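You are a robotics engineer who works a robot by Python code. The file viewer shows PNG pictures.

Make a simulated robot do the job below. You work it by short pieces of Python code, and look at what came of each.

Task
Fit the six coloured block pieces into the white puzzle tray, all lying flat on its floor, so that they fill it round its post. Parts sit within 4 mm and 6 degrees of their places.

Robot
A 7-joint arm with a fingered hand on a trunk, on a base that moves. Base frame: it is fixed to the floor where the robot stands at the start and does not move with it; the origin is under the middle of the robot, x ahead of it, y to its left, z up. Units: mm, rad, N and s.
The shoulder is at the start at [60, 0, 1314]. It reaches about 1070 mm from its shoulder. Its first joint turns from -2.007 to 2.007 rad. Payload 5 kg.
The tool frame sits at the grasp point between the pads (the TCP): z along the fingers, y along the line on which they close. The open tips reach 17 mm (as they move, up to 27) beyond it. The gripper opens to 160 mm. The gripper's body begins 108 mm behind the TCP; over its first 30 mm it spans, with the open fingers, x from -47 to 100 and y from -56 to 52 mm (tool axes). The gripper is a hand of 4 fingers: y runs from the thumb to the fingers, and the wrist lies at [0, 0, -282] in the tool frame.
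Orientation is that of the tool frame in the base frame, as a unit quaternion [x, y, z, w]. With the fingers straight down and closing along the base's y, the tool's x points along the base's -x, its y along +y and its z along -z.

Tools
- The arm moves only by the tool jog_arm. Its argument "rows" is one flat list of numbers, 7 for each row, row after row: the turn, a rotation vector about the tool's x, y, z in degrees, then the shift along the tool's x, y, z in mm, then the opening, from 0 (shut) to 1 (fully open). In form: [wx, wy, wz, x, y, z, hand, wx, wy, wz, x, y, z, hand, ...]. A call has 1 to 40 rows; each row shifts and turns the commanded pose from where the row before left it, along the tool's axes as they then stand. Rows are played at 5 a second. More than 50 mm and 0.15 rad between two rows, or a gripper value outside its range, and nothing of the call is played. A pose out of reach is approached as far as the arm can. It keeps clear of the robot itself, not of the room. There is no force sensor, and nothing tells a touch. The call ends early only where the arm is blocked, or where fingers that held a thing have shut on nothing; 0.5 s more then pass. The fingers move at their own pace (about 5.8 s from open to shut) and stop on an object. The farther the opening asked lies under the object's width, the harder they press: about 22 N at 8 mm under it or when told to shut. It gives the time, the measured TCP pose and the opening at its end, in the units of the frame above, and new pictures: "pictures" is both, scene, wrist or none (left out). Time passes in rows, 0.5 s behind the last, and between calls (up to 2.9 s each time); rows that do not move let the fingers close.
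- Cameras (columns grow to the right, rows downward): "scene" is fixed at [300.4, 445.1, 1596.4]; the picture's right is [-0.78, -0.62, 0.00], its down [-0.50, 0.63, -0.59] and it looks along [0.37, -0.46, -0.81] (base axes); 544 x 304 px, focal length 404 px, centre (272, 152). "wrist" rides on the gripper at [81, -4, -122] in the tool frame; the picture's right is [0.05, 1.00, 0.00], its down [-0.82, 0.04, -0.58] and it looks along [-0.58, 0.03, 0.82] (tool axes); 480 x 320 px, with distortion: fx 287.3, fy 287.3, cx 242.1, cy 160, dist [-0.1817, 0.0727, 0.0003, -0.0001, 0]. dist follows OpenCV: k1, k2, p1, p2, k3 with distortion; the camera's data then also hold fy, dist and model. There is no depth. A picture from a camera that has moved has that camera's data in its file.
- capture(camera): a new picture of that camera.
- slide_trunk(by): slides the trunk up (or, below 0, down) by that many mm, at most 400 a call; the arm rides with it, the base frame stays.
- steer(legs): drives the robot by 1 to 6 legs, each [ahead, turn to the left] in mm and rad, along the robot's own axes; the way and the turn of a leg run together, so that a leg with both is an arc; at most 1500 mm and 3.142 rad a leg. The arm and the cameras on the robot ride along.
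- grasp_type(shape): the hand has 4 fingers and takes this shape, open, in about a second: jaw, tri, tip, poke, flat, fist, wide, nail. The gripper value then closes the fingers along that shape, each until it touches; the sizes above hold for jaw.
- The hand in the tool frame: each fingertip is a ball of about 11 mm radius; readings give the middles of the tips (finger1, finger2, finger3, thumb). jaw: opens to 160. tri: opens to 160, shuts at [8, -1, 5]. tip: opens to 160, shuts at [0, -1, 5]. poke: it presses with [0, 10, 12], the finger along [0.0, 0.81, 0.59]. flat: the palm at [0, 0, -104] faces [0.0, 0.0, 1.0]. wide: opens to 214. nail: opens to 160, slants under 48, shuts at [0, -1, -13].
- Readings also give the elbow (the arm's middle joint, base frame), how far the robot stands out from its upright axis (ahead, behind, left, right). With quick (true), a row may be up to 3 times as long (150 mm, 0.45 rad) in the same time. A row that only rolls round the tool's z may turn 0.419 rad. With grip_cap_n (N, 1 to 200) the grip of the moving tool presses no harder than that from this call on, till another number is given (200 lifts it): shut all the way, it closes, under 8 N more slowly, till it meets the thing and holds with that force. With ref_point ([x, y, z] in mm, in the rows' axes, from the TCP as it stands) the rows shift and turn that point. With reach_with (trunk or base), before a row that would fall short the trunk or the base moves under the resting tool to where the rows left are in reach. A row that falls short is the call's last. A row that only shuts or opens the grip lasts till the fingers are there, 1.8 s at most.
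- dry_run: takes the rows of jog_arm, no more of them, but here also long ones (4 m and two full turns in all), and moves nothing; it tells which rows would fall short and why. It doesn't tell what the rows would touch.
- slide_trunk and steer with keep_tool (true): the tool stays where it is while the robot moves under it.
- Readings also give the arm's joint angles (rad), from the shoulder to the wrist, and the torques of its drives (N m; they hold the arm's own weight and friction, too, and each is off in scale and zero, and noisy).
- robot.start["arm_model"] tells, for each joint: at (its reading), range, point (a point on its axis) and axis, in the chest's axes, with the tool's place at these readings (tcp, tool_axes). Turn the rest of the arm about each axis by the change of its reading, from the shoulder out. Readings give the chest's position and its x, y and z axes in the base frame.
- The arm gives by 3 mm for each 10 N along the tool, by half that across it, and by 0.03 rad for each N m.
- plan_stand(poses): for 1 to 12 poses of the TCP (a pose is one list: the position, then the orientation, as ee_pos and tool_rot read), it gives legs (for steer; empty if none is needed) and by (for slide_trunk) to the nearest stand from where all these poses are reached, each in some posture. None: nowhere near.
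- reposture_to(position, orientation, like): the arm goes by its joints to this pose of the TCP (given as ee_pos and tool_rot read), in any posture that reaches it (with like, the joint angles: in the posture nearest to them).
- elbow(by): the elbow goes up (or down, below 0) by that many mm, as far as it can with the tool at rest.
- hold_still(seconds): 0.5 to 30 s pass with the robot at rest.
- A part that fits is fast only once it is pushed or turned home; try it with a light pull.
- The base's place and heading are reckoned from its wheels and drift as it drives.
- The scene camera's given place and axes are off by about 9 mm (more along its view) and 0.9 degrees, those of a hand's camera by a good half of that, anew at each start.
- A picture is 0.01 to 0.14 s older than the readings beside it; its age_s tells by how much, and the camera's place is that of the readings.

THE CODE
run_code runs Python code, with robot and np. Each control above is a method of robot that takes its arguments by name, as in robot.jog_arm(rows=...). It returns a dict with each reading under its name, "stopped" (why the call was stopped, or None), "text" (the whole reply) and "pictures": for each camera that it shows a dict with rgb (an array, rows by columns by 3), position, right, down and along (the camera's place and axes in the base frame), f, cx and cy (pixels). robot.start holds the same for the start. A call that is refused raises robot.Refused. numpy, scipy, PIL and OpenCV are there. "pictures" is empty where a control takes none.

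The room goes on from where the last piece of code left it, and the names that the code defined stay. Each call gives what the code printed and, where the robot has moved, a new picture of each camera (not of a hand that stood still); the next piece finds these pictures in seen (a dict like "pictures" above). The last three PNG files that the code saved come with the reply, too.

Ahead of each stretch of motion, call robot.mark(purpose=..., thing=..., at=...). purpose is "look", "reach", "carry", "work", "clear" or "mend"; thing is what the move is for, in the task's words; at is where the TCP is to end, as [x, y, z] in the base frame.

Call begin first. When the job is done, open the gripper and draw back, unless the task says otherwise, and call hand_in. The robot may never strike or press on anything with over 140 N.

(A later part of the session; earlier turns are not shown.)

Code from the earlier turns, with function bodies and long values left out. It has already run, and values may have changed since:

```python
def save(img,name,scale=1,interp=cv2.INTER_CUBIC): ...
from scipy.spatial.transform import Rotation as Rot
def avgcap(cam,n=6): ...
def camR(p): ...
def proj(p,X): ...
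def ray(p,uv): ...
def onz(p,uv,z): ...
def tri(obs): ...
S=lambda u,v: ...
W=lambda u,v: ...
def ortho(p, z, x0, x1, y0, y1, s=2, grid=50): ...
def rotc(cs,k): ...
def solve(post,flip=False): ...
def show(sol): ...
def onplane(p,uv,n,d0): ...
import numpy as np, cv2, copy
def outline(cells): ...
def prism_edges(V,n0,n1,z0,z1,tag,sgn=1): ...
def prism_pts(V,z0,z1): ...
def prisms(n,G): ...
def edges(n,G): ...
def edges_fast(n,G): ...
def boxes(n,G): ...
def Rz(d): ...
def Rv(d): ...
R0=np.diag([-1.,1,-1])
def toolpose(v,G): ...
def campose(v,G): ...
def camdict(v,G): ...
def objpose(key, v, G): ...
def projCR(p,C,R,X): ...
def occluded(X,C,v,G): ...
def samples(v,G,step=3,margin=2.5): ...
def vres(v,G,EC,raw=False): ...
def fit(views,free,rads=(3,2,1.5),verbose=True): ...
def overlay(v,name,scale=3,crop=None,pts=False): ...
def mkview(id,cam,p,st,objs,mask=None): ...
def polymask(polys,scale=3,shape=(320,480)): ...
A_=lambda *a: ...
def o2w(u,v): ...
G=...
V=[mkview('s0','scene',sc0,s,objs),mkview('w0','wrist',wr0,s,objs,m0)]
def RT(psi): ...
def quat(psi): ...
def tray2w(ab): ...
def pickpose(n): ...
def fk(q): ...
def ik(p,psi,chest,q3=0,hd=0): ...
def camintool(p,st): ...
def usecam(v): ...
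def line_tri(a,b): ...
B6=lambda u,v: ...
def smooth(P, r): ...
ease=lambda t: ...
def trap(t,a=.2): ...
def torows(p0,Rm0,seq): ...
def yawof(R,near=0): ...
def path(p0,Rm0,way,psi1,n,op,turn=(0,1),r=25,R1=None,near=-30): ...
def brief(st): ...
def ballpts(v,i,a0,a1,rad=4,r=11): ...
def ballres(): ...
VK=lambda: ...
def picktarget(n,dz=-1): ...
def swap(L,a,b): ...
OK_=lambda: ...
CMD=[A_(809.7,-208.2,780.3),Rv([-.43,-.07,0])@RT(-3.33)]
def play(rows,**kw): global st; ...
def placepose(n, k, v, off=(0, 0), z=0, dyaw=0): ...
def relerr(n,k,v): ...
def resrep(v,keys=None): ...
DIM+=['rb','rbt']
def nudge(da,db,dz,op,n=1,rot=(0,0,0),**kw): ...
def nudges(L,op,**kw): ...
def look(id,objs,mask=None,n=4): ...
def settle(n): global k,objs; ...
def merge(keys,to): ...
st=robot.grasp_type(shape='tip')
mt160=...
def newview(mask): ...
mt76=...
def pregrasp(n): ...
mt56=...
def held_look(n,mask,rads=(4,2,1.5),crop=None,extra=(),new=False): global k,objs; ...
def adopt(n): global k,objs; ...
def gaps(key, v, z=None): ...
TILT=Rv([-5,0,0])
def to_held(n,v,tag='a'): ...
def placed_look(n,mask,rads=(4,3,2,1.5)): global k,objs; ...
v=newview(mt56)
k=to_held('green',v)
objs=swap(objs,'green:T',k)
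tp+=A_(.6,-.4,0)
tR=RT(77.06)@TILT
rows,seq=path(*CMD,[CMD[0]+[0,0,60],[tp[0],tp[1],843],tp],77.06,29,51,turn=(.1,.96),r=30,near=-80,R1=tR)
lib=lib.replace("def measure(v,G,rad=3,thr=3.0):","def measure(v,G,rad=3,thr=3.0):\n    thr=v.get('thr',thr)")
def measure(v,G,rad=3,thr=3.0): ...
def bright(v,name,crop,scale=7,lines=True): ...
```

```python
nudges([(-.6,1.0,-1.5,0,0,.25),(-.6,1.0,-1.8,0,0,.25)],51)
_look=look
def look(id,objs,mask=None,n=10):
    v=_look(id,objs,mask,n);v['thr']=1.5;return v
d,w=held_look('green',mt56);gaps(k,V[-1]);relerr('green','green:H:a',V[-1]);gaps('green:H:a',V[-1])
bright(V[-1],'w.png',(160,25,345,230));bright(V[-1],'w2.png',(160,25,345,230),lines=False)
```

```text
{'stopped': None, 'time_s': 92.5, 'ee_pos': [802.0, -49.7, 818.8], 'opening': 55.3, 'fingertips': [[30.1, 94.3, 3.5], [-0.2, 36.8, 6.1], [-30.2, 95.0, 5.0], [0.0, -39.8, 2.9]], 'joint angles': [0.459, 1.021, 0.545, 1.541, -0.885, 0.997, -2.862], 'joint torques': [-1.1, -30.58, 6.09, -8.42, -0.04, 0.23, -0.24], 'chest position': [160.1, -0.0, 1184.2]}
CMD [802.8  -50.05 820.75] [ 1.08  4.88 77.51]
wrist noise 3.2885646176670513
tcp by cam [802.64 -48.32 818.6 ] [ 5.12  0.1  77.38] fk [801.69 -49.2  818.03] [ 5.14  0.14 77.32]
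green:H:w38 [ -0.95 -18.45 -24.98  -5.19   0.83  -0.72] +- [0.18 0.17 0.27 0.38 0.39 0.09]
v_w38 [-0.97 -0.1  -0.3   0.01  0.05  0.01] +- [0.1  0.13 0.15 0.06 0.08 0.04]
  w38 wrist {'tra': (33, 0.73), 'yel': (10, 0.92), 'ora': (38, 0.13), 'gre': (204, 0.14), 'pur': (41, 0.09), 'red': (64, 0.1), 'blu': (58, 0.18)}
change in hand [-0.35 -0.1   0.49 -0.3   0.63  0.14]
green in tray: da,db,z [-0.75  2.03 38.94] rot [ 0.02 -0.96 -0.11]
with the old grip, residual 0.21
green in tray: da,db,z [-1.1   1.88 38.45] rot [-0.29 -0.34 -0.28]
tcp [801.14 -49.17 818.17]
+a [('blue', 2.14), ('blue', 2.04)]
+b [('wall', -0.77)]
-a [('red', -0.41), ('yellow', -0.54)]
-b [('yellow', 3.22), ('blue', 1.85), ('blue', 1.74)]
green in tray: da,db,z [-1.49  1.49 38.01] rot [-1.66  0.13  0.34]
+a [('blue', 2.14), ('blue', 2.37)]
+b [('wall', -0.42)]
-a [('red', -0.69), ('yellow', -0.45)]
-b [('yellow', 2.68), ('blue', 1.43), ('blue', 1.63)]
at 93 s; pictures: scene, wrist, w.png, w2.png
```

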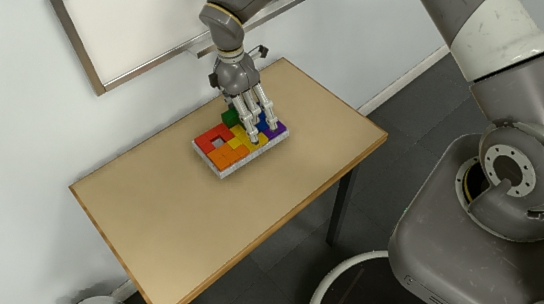

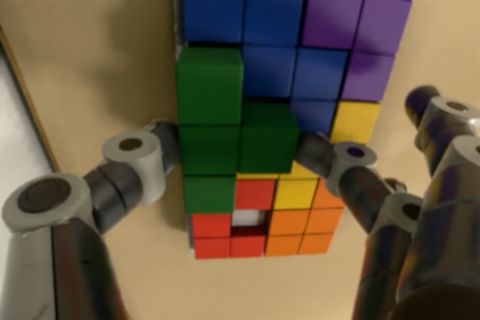

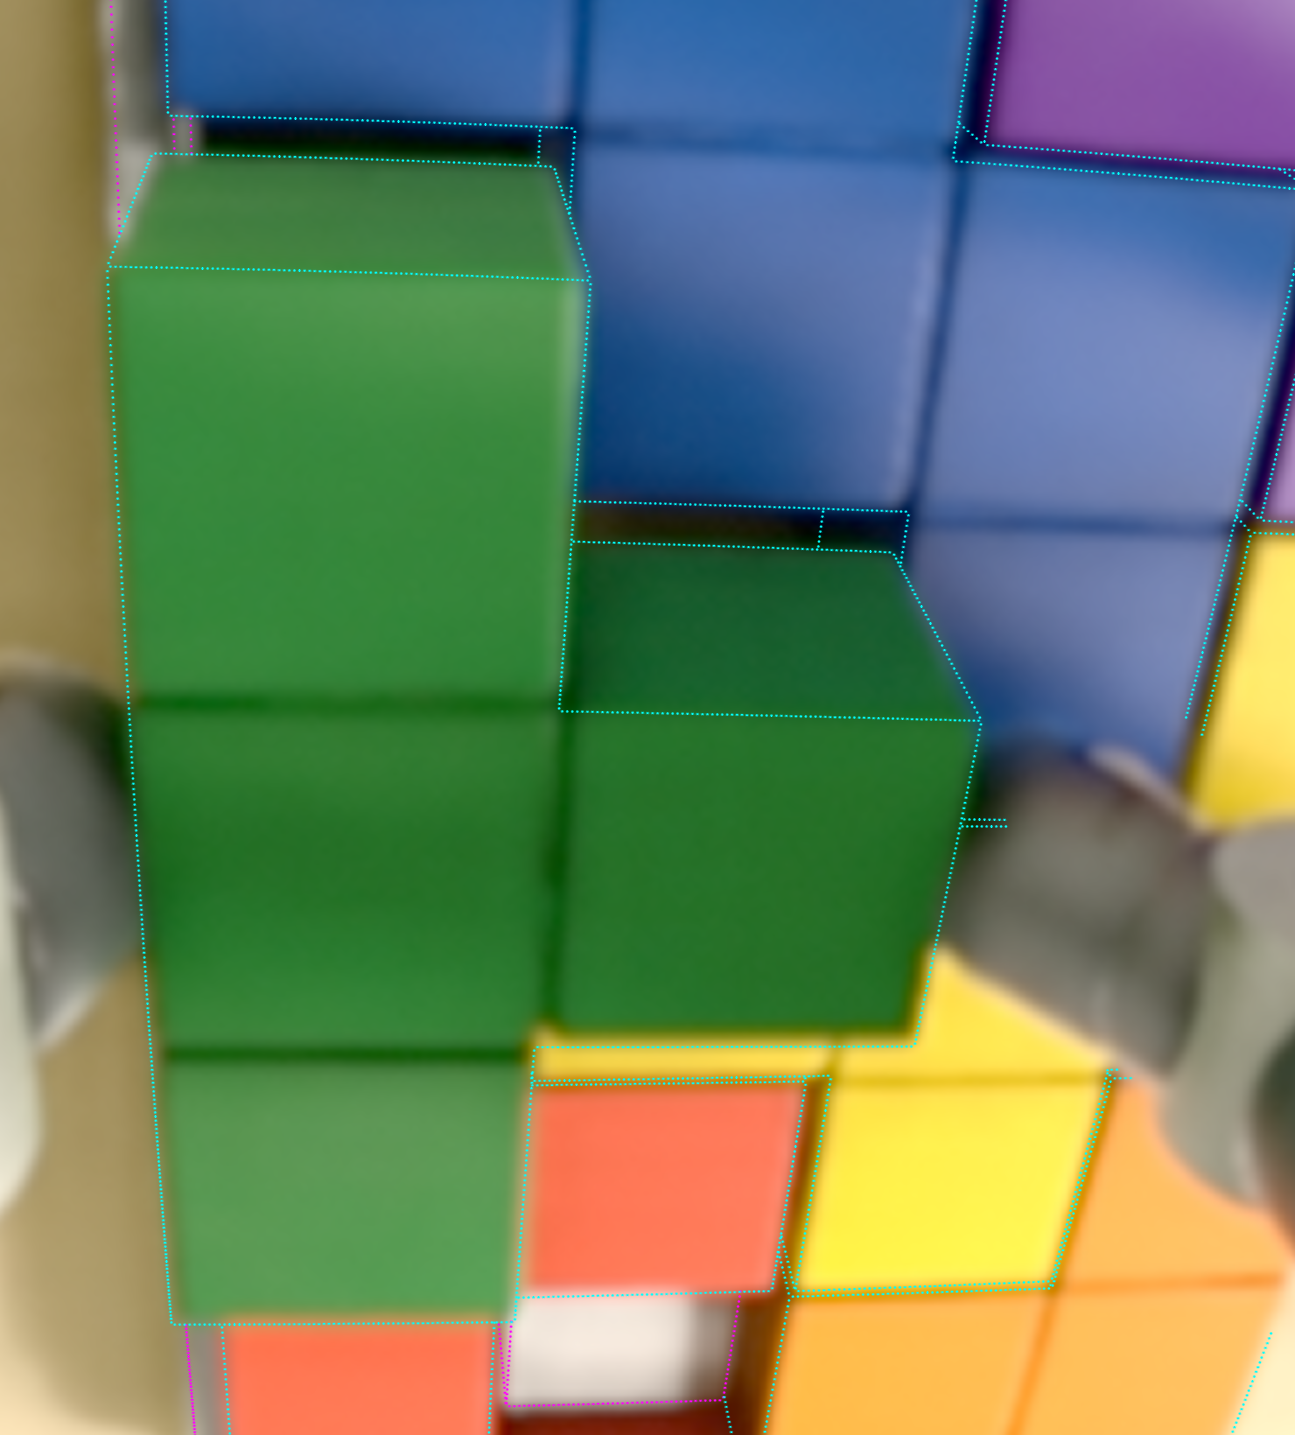

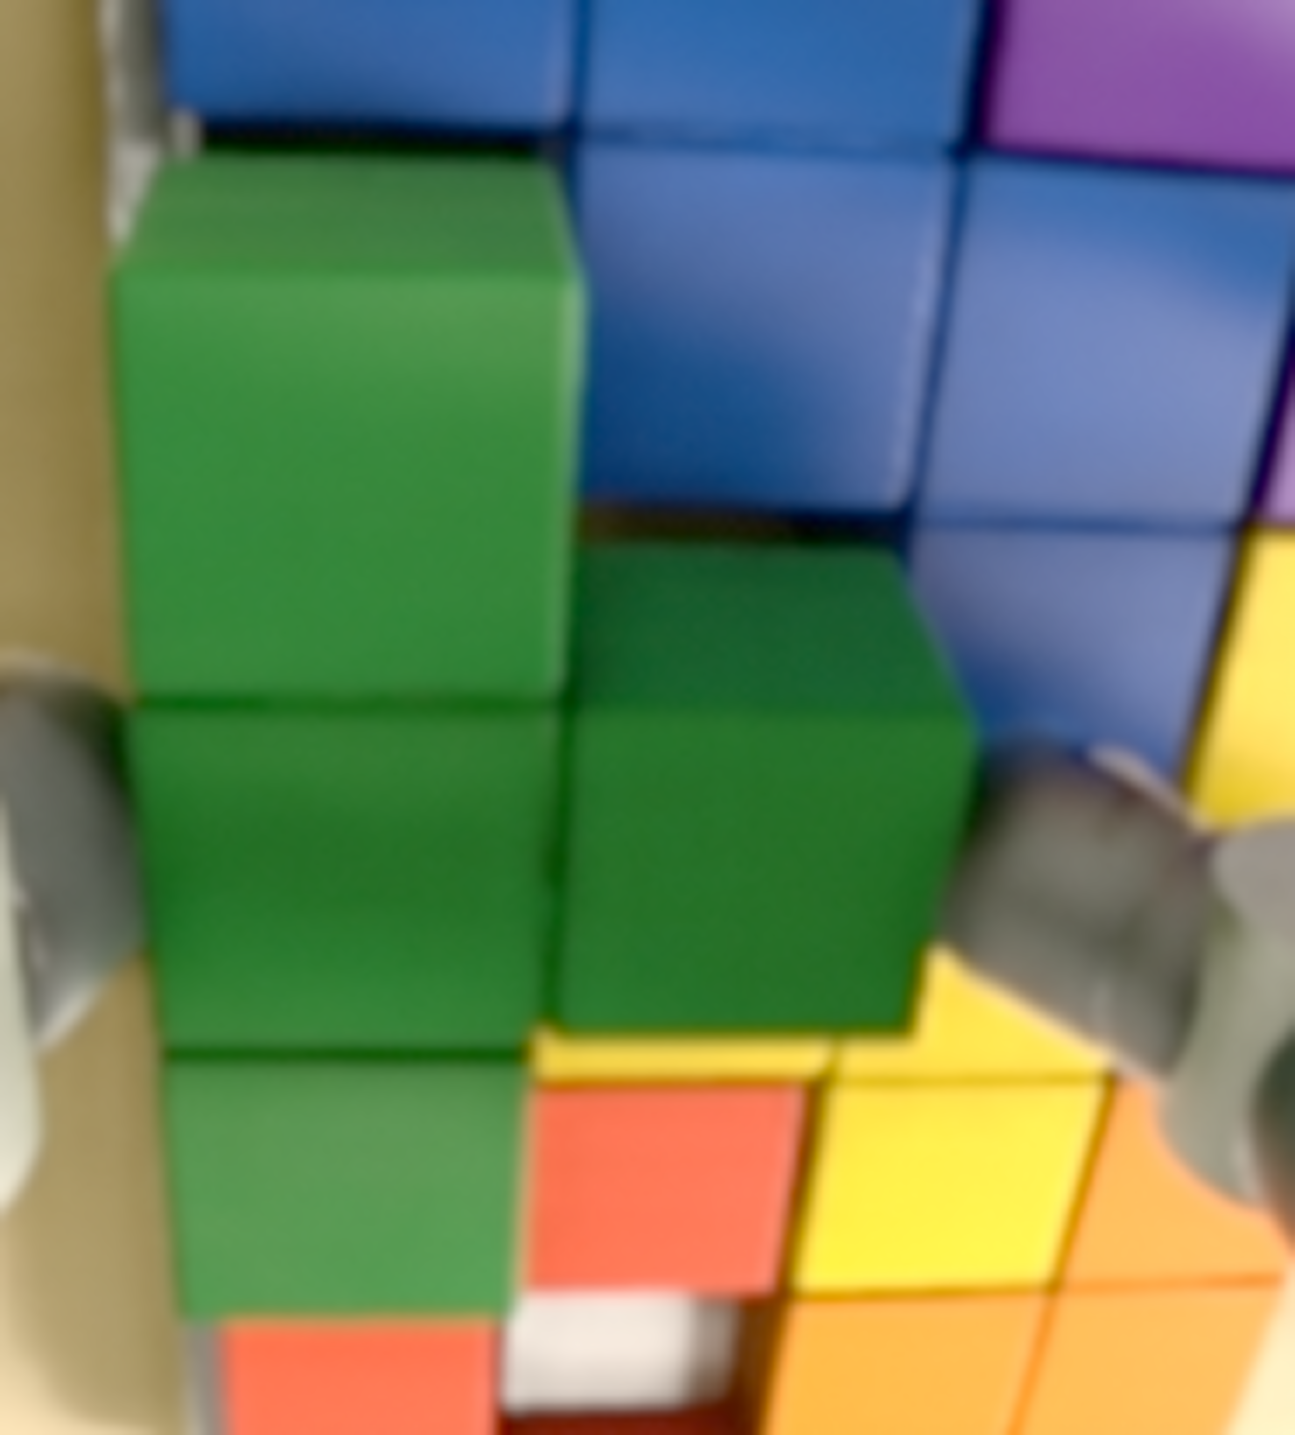

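```python
fit(V[-2:],[k,'v_w37','v_w38'],(1.5,))
nudges([(1.0,-.2,-1.2)],51)
d,w=held_look('green',mt56);gaps(k,V[-1])
bright(V[-1],'w.png',(160,25,345,230))
```

```text
green:H:w37 [ -0.8  -18.42 -25.17  -5.12   0.73  -0.73] +- [0.17 0.13 0.24 0.28 0.32 0.07]
v_w37 [-0.99  0.35 -0.42  0.06  0.01  0.02] +- [0.11 0.23 0.17 0.06 0.08 0.05]
v_w38 [-0.98 -0.08 -0.32  0.01  0.05  0.01] +- [0.1  0.13 0.15 0.06 0.08 0.04]
  w37 wrist {'tra': (35, 0.76), 'yel': (10, 1.04), 'ora': (37, 0.16), 'gre': (149, 0.24), 'pur': (39, 0.08), 'red': (58, 0.11), 'blu': (37, 0.17)}
  w38 wrist {'tra': (34, 0.79), 'yel': (10, 0.93), 'ora': (38, 0.13), 'gre': (204, 0.18), 'pur': (41, 0.09), 'red': (64, 0.1), 'blu': (60, 0.22)}
{'stopped': None, 'time_s': 93.0, 'ee_pos': [800.6, -51.1, 817.2], 'opening': 55.3, 'fingertips': [[30.1, 94.3, 3.5], [-0.2, 36.8, 6.1], [-30.2, 95.0, 5.0], [0.0, -39.8, 2.9]], 'joint angles': [0.461, 1.023, 0.543, 1.545, -0.885, 0.993, -2.861], 'joint torques': [-2.1, -30.7, 6.49, -8.09, -0.11, 0.26, -0.19], 'chest position': [160.1, -0.0, 1184.1]}
CMD [802.38 -50.98 819.55] [ 1.08  4.88 77.51]
wrist noise 1.6410134370535392
tcp by cam [800.91 -50.13 816.15] [ 5.25  0.09 77.36] fk [799.54 -50.37 815.59] [ 5.29  0.16 77.3 ]
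green:H:w39 [ -0.79 -18.46 -25.09  -5.21   0.7   -0.73] +- [0.24 0.17 0.31 0.38 0.4  0.09]
v_w39 [ 0.08  0.64  0.52  0.08 -0.01  0.01] +- [0.11 0.26 0.17 0.06 0.08 0.05]
  w39 wrist {'tra': (34, 0.74), 'yel': (10, 0.89), 'ora': (38, 0.14), 'gre': (173, 0.16), 'pur': (41, 0.08), 'red': (62, 0.12), 'blu': (26, 0.54)}
change in hand [ 0.01 -0.04  0.08 -0.09 -0.03 -0.  ]
green in tray: da,db,z [-0.05  1.47 37.48] rot [-0.02 -0.78 -0.19]
with the old grip, residual 0.17
green in tray: da,db,z [-0.03  1.42 37.4 ] rot [-0.11 -0.81 -0.19]
tcp [800.43 -49.89 816.84]
+a [('blue', 1.05), ('blue', 1.0)]
+b [('wall', -0.24)]
-a [('red', 0.68), ('yellow', 0.59)]
-b [('yellow', 2.74), ('blue', 1.41), ('blue', 1.36)]
at 93 s; pictures: scene, wrist, w.png
```

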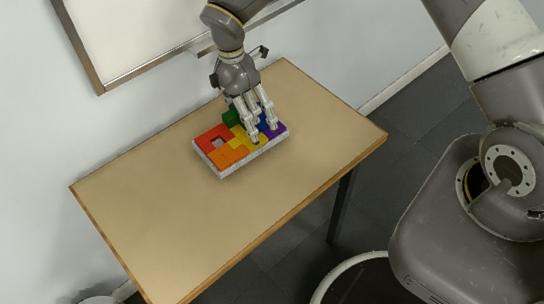

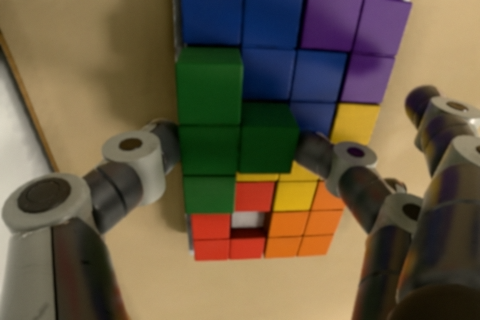

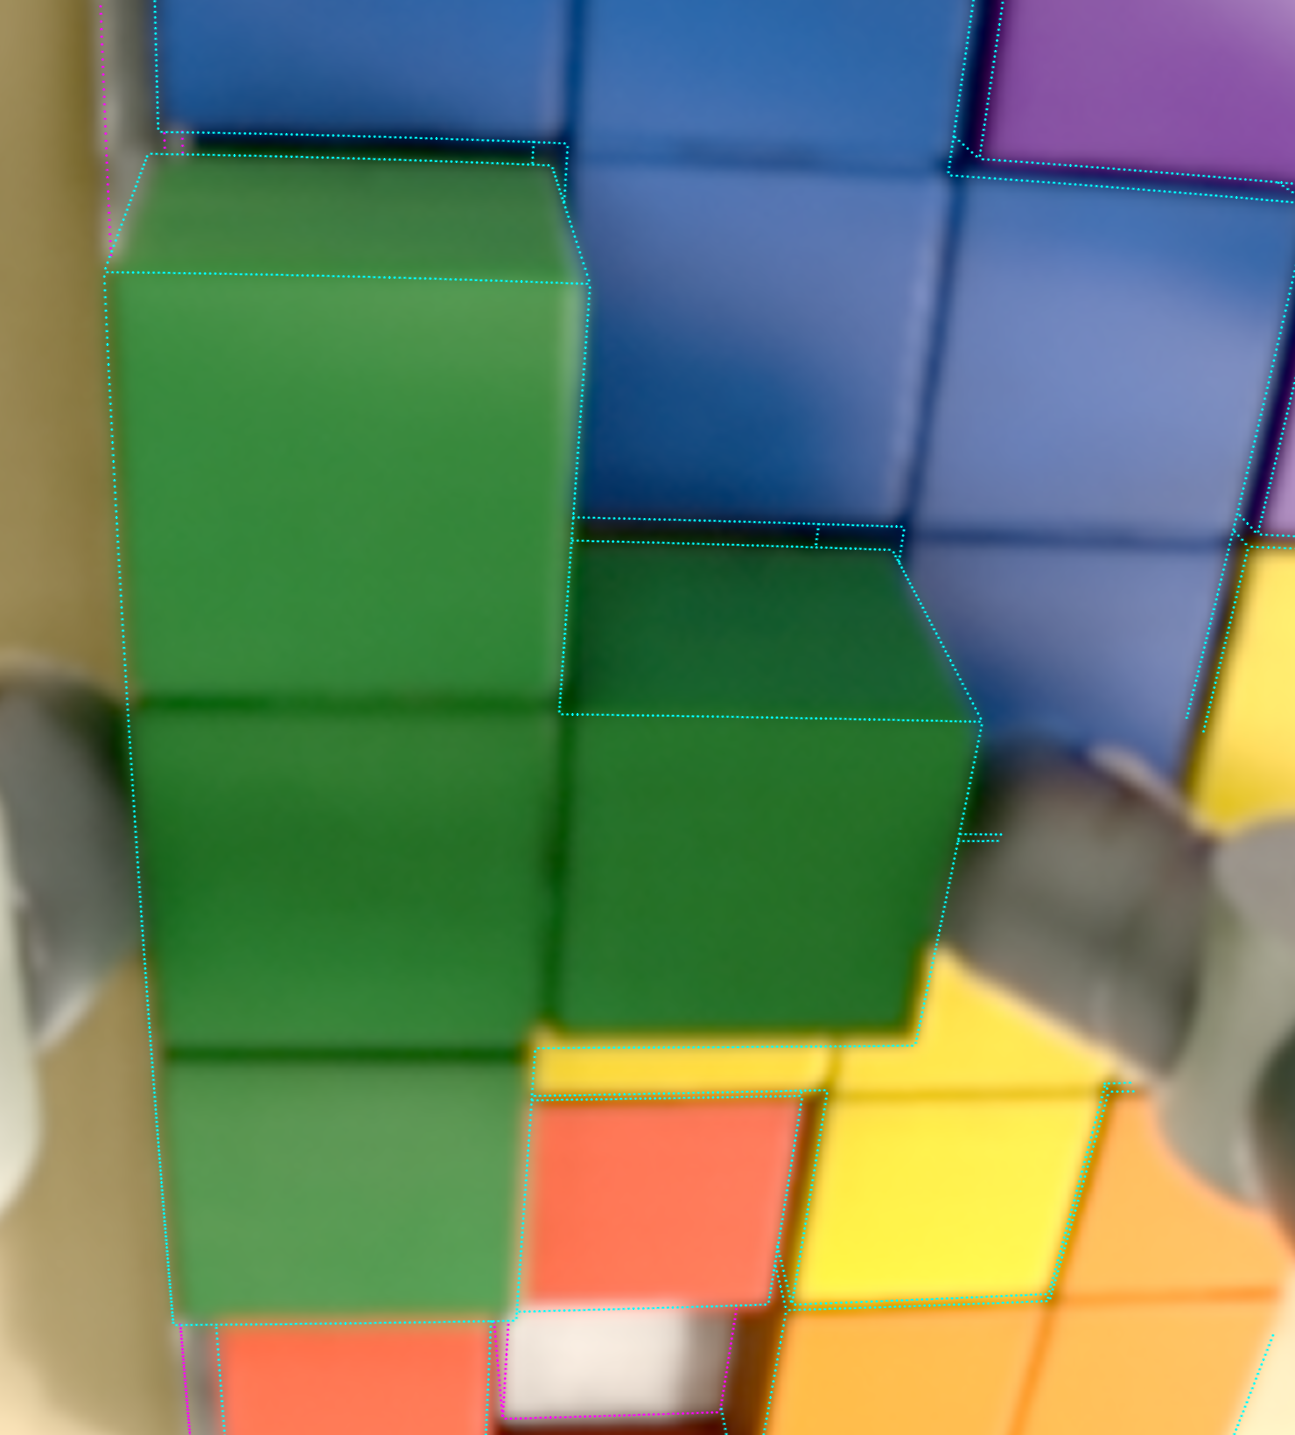

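```python
nudges([(.1,0,-1.5),(0,0,-2.5),(0,0,-2.5),(0,-.8,-2),(0,-.8,-1)],51)
d,w=held_look('green',mt56);gaps(k,V[-1])
bright(V[-1],'w.png',(160,25,345,230))
```

```text
{'stopped': None, 'time_s': 94.3, 'ee_pos': [800.5, -50.4, 807.3], 'opening': 55.3, 'fingertips': [[30.1, 94.3, 3.5], [-0.2, 36.8, 6.1], [-30.2, 95.0, 5.0], [0.0, -39.8, 2.9]], 'joint angles': [0.456, 1.038, 0.538, 1.539, -0.888, 0.979, -2.852], 'joint torques': [-1.55, -30.35, 5.8, -8.54, -0.18, 0.48, -0.27], 'chest position': [160.0, 0.1, 1184.2]}
CMD [800.8  -50.72 810.05] [ 1.08  4.88 77.51]
wrist noise 1.1488187041346212
tcp by cam [800.43 -49.29 807.78] [ 5.22  0.06 77.32] fk [800.56 -49.37 807.62] [ 5.14  0.1  77.28]
green:H:w40 [ -1.02 -18.31 -25.1   -4.83   0.54  -0.82] +- [0.62 0.26 0.78 0.5  0.67 0.13]
v_w40 [-0.73  0.7  -0.32  0.04  0.07  0.05] +- [0.09 0.17 0.14 0.05 0.08 0.04]
  w40 wrist {'tra': (45, 0.78), 'yel': (11, 0.49), 'ora': (40, 0.12), 'gre': (127, 0.1), 'pur': (42, 0.19), 'red': (67, 0.12), 'blu': (42, 0.39)}
change in hand [-0.22  0.11  0.06  0.29 -0.19 -0.09]
green in tray: da,db,z [-0.54  0.46 27.89] rot [-0.39 -0.63 -0.33]
with the old grip, residual 0.2
green in tray: da,db,z [-0.76  0.57 27.81] rot [-0.1  -0.82 -0.23]
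tcp [799.76 -48.98 807.24]
+a [('blue', 1.78), ('blue', 1.71)]
+b [('wall', 0.59)]
-a [('red', -0.06), ('yellow', -0.17)]
-b [('yellow', 1.9), ('blue', 0.55), ('blue', 0.47)]
at 94 s; pictures: scene, wrist, w.png
```

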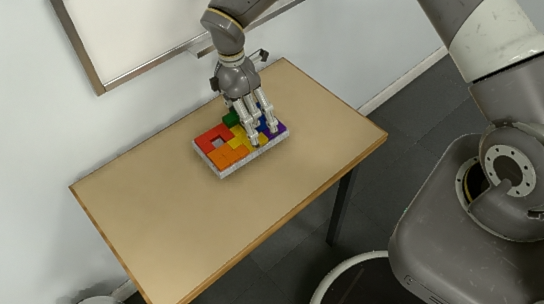

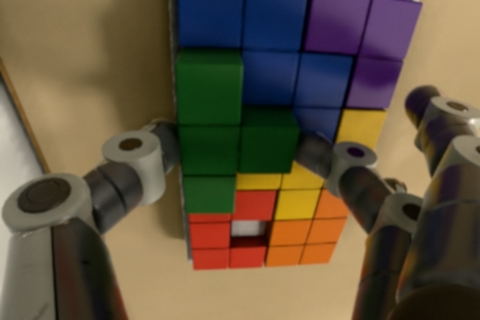

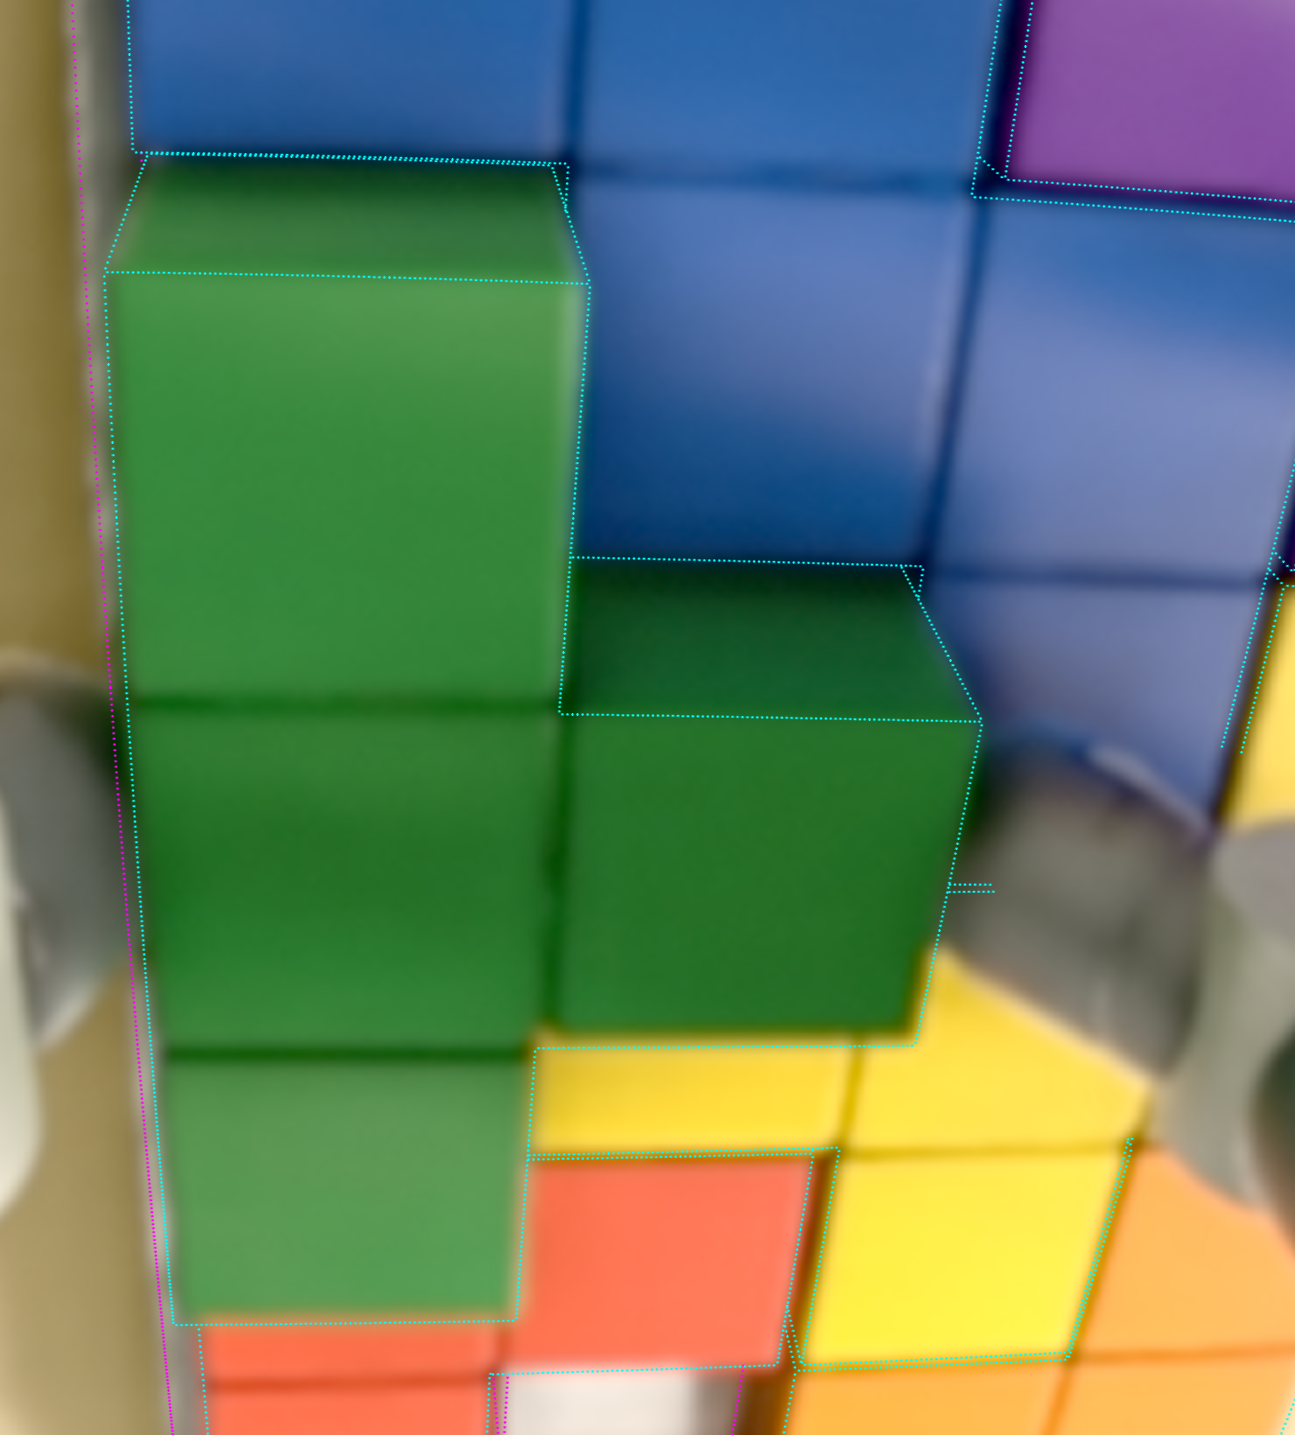

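```python
nudges([(.6,-.7,-2),(0,0,-2),(0,0,-1.2)],51)
d,w=held_look('green',mt56);gaps(k,V[-1])
bright(V[-1],'w.png',(160,25,345,230))
```

```text
{'stopped': None, 'time_s': 95.1, 'ee_pos': [799.2, -50.8, 801.8], 'opening': 55.3, 'fingertips': [[30.1, 94.3, 3.5], [-0.2, 36.8, 6.1], [-30.2, 95.0, 5.0], [0.0, -39.8, 2.9]], 'joint angles': [0.457, 1.044, 0.534, 1.543, -0.89, 0.97, -2.848], 'joint torques': [-1.09, -30.68, 6.05, -8.07, -0.08, 0.34, -0.39], 'chest position': [160.0, 0.1, 1184.2]}
CMD [799.98 -51.14 804.85] [ 1.08  4.88 77.51]
wrist noise 2.6377207329571903
tcp by cam [800.59 -51.49 803.39] [ 5.12  0.04 77.29] fk [798.02 -50.67 802.57] [ 5.25  0.15 77.32]
green:H:w41 [ -1.16 -18.33 -24.8   -4.96   0.65  -0.71] +- [0.33 0.19 0.41 0.39 0.43 0.12]
v_w41 [-0.77  0.95  0.31  0.07  0.02 -0.01] +- [0.09 0.12 0.12 0.05 0.08 0.04]
  w41 wrist {'tra': (70, 0.32), 'yel': (10, 0.58), 'ora': (40, 0.09), 'gre': (160, 0.15), 'pur': (44, 0.25), 'red': (69, 0.19), 'blu': (52, 0.42)}
change in hand [-0.36  0.09  0.36  0.16 -0.09  0.02]
green in tray: da,db,z [ 0.89 -0.48 23.83] rot [-0.28 -0.7  -0.18]
with the old grip, residual 0.24
green in tray: da,db,z [ 0.54 -0.43 23.46] rot [-0.12 -0.79 -0.2 ]
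tcp [798.5  -50.04 802.9 ]
+a [('blue', 0.48), ('blue', 0.42)]
+b [('wall', 1.61)]
-a [('red', 1.24), ('yellow', 1.14)]
-b [('yellow', 0.89), ('blue', -0.44), ('blue', -0.5)]
at 95 s; pictures: scene, wrist, w.png
```

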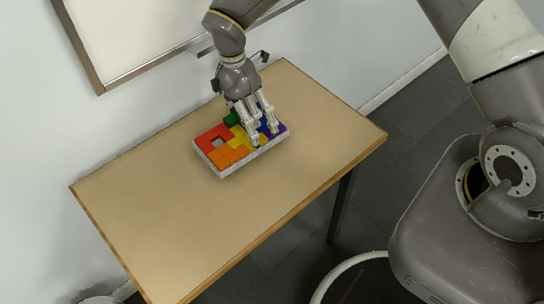

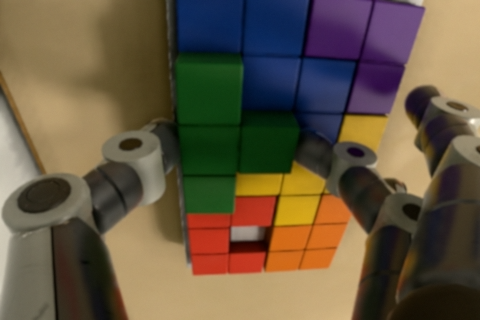

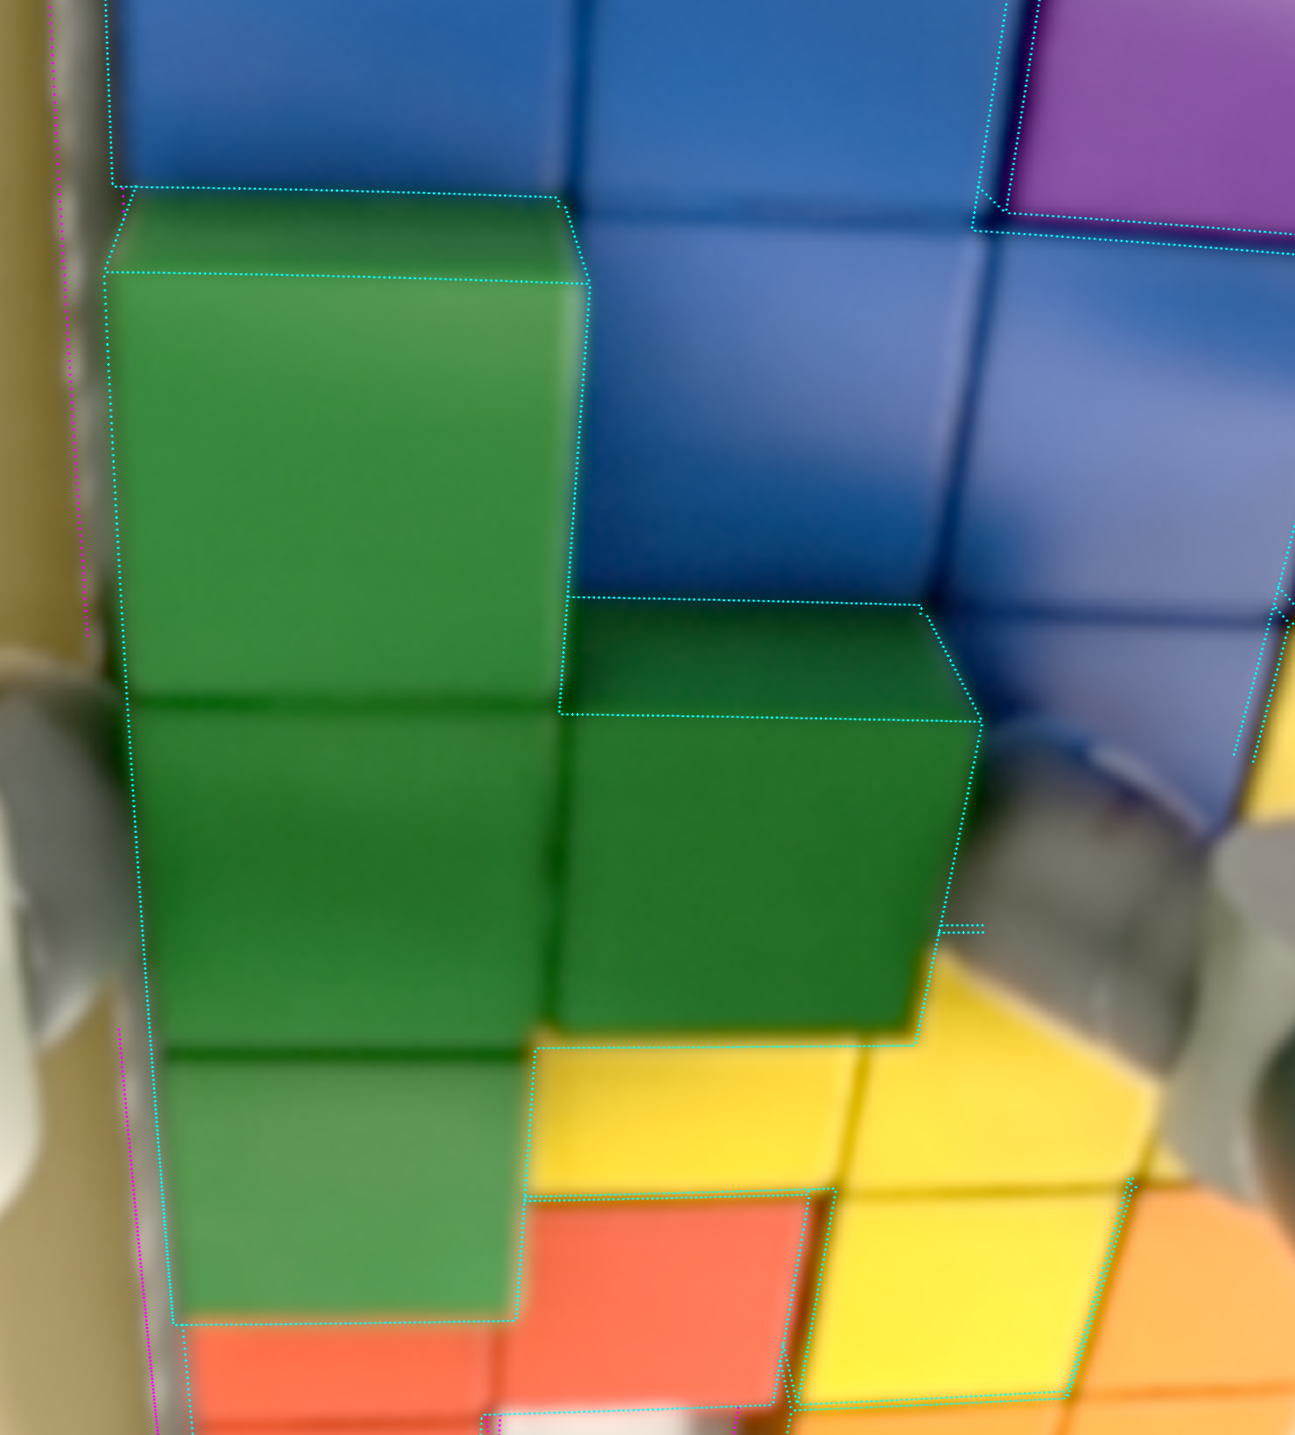

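```python
robot.mark(purpose='clear',thing='green block piece',at=[799,-50,802])
q=CMD[0]+A_(0,0,-.8)
play(torows(*CMD,[(q,CMD[1],51),(q,CMD[1],68)]))
placed_look('green',mt56|mt76)
bright(V[-1],'w2.png',(150,0,440,290),5,lines=False)
```

```text
{'stopped': None, 'time_s': 96.7, 'ee_pos': [799.2, -50.8, 801.3], 'opening': 69.8, 'fingertips': [[30.4, 124.1, -14.4], [0.0, 47.1, 6.2], [-29.7, 123.4, -14.1], [-0.8, -45.8, 4.3]], 'joint angles': [0.456, 1.045, 0.534, 1.539, -0.89, 0.972, -2.85], 'joint torques': [-1.74, -29.45, 5.35, -7.52, -0.03, 0.35, -0.32], 'chest position': [159.9, 0.1, 1184.2]}
CMD [799.98 -51.14 804.05] [ 1.08  4.88 77.51]
wrist noise 1.7001787237148074
tcp by cam [799.37 -51.15 803.57] [ 5.3   0.01 77.41] fk [799.27 -50.81 802.99] [ 5.19  0.15 77.33]
green:F [ 29.94  44.91 180.  ] +- [30. 30. 30.]
v_w42 [-0.92  0.74 -0.44  0.07  0.02 -0.01] +- [0.09 0.24 0.12 0.06 0.08 0.04]
  w42 wrist {'tra': (69, 0.25), 'yel': (7, 0.83), 'ora': (40, 0.09), 'pur': (41, 0.12), 'red': (73, 0.18), 'blu': (9, 0.67)}
green in tray: da,db,z [0.   0.   6.79] rot [0. 0. 0.]
at 97 s; pictures: scene, wrist, w.png, w2.png
```

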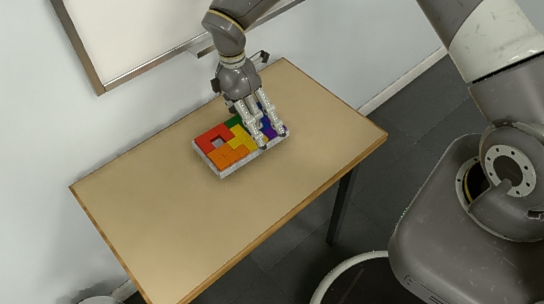

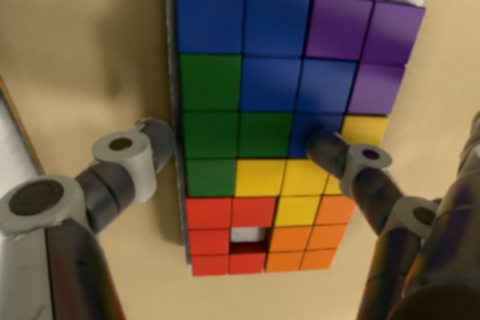

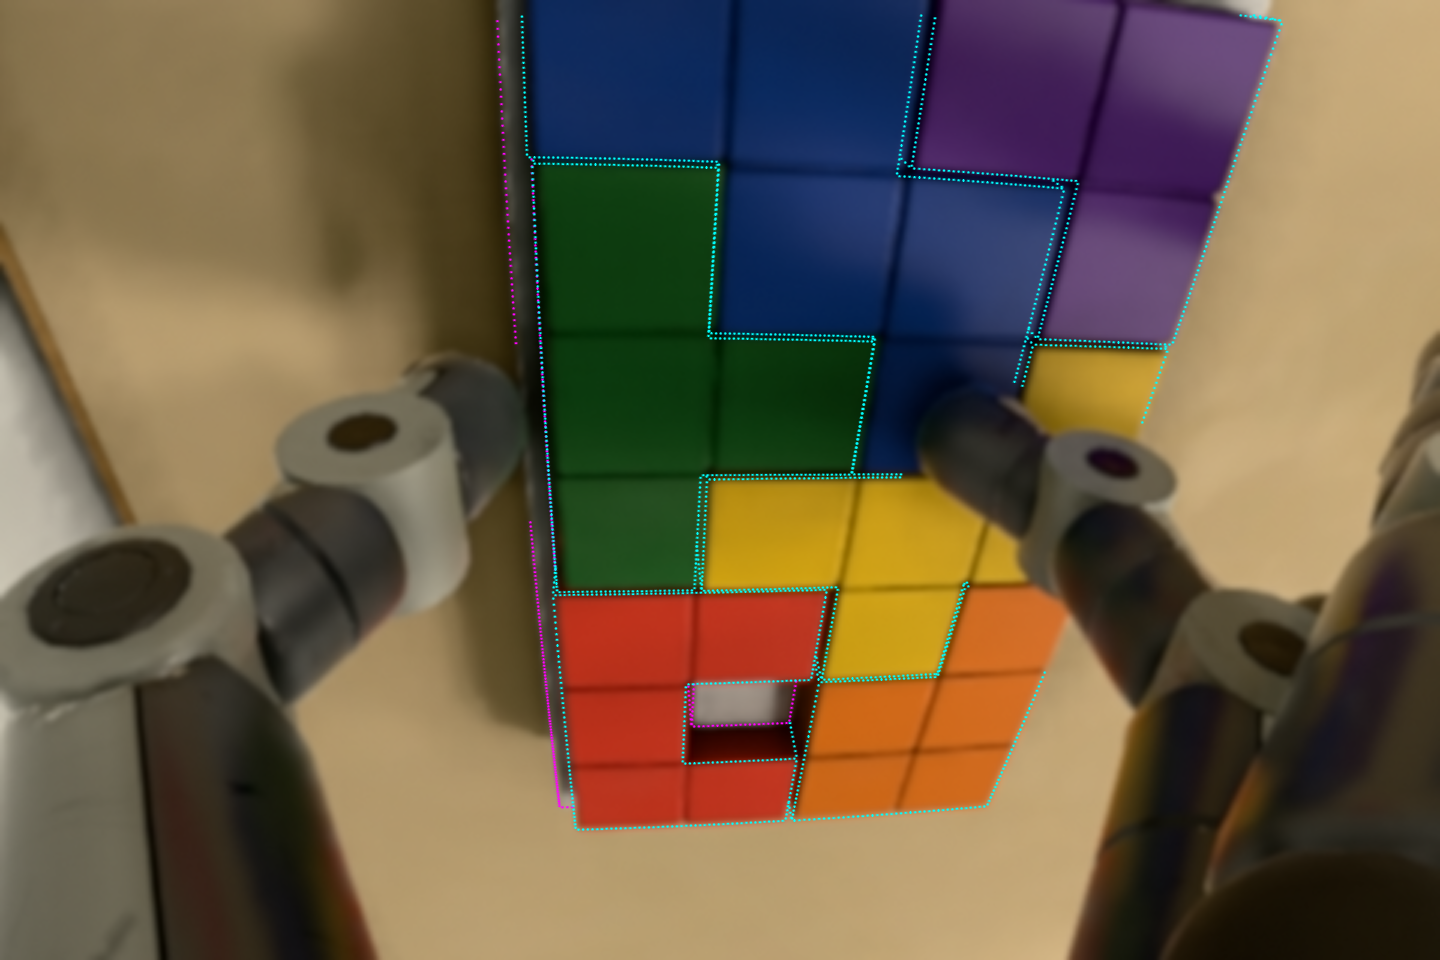

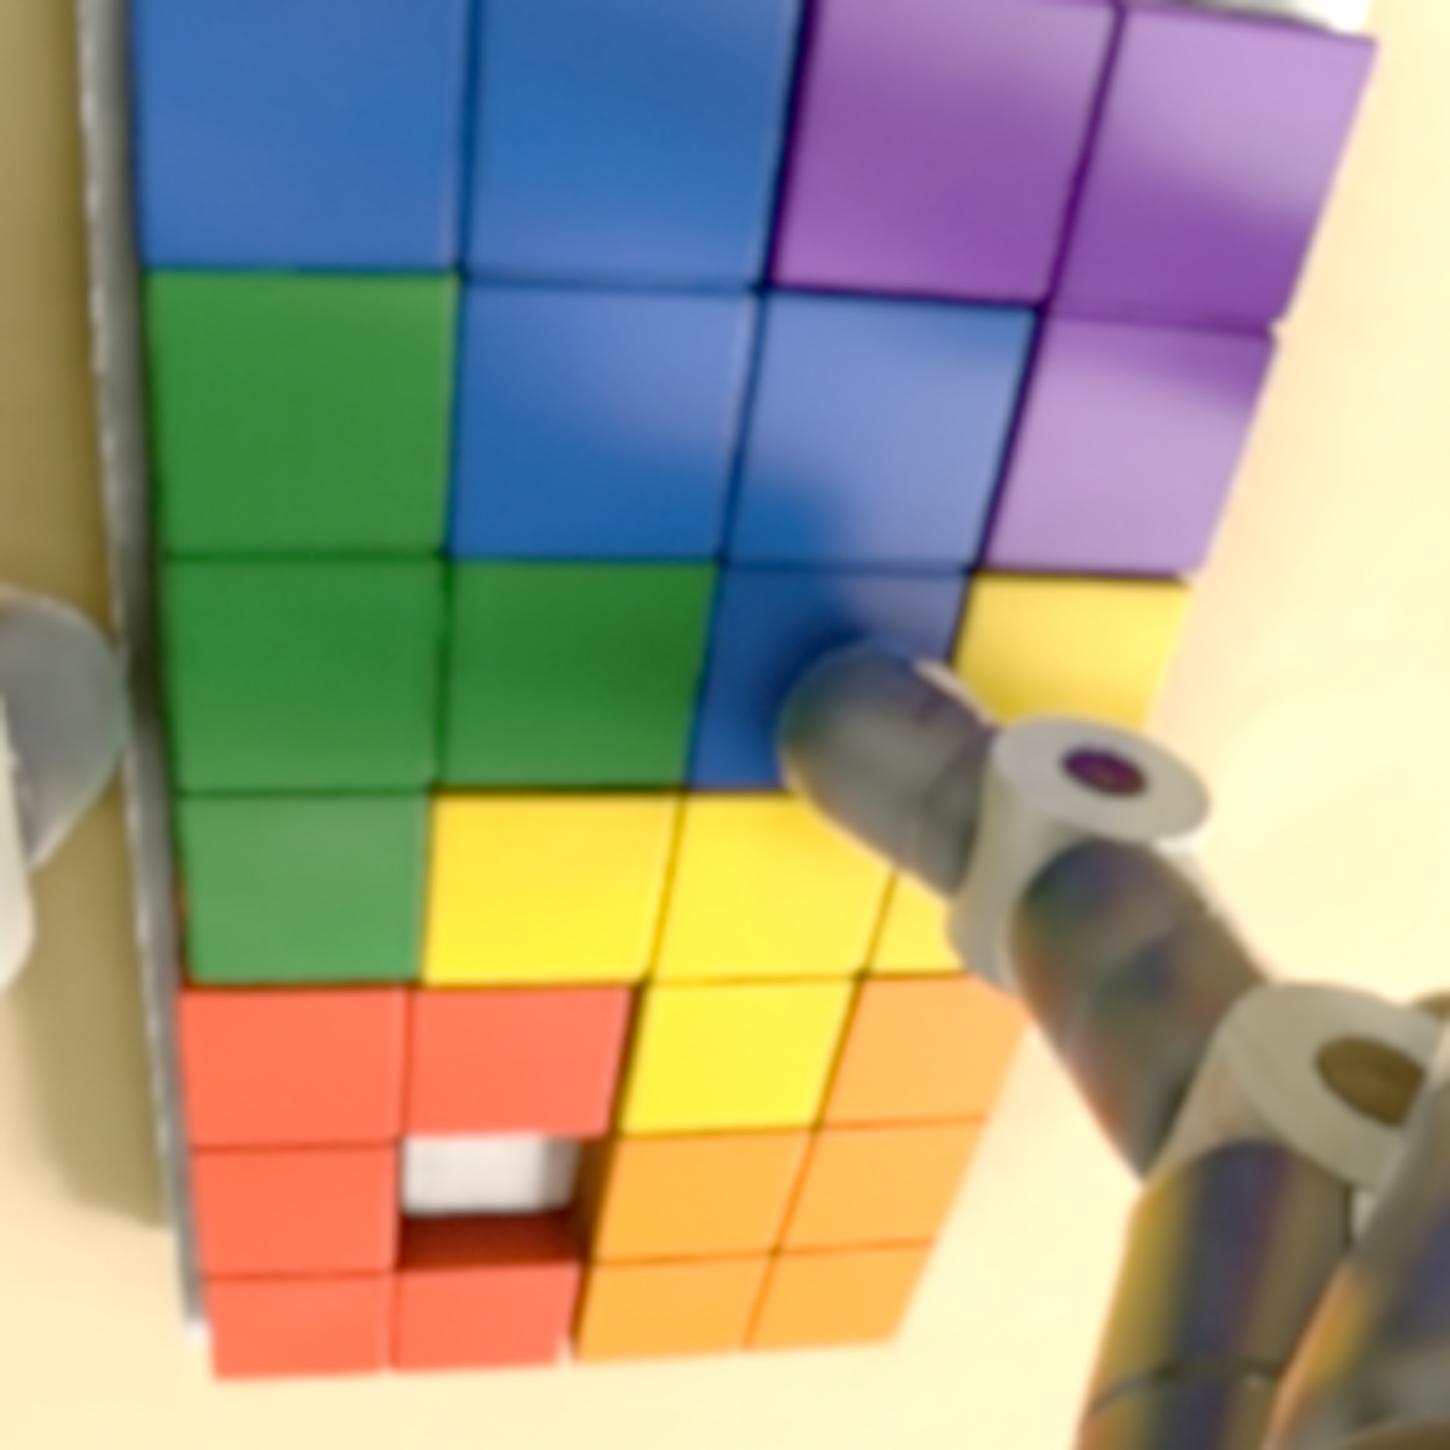

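```python
end=A_(620,-130,930)
rows,seq=path(*CMD,[CMD[0]+[0,0,38],end],50,18,lambda t:68 if t<.2 else 160,turn=(.25,1),r=22,near=77)
print(robot.dry_run(rows=rows)['text'])
robot.mark(purpose='clear',thing='white puzzle tray',at=[620,-130,930])
play(rows)
v=newview(mt160);fit([v],['v_'+v['id']],(5,3,1.5));overlay(v,'w.png')
scf=avgcap('scene',6);vs=mkview('sf','scene',scf,st,objs);overlay(vs,'s.png',11,(180,90,300,190))
save(scf['rgb'],'s2.png',2.5)
```

```text
rows 18 max turn 2.6 max step 21.6
every row is in reach
fingertips at the last pose, as now bent (base frame): [[505.0, -72.0, 941.0], [583.0, -99.0, 921.0], [544.0, -27.0, 941.0], [654.0, -159.0, 923.0]]
{'stopped': None, 'time_s': 100.7, 'ee_pos': [619.3, -129.8, 928.4], 'opening': 158.9, 'fingertips': [[29.8, 124.9, -15.0], [0.4, 91.5, 6.4], [-29.7, 124.1, -15.0], [-0.4, -93.2, 3.9]], 'joint angles': [0.843, 0.457, 0.597, 2.215, -0.635, 0.679, -2.525], 'joint torques': [-2.15, -18.67, 2.28, -8.75, -0.09, 0.25, -0.22], 'chest position': [159.8, 0.1, 1184.2]}
CMD [ 620. -130.  930.] [-0.  0. 50.]
wrist noise 4.264375397851158
tcp by cam [ 619.21 -130.69  929.2 ] [-0.02 -0.43 49.92] fk [ 619.09 -130.09  928.48] [-0.18 -0.26 49.81]
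v_w43 [-1.17  0.59  0.1  -0.08  0.05  0.19] +- [0.38 0.35 0.46 0.07 0.08 0.08]
  w43 wrist {'tra': (157, 0.49), 'ora': (14, 0.06), 'gre': (17, 0.23), 'pur': (25, 0.63), 'red': (37, 0.25), 'blu': (17, 0.76)}
scene noise 1.1041520236149034
at 101 s; pictures: scene, wrist, w.png, s.png, s2.png
```

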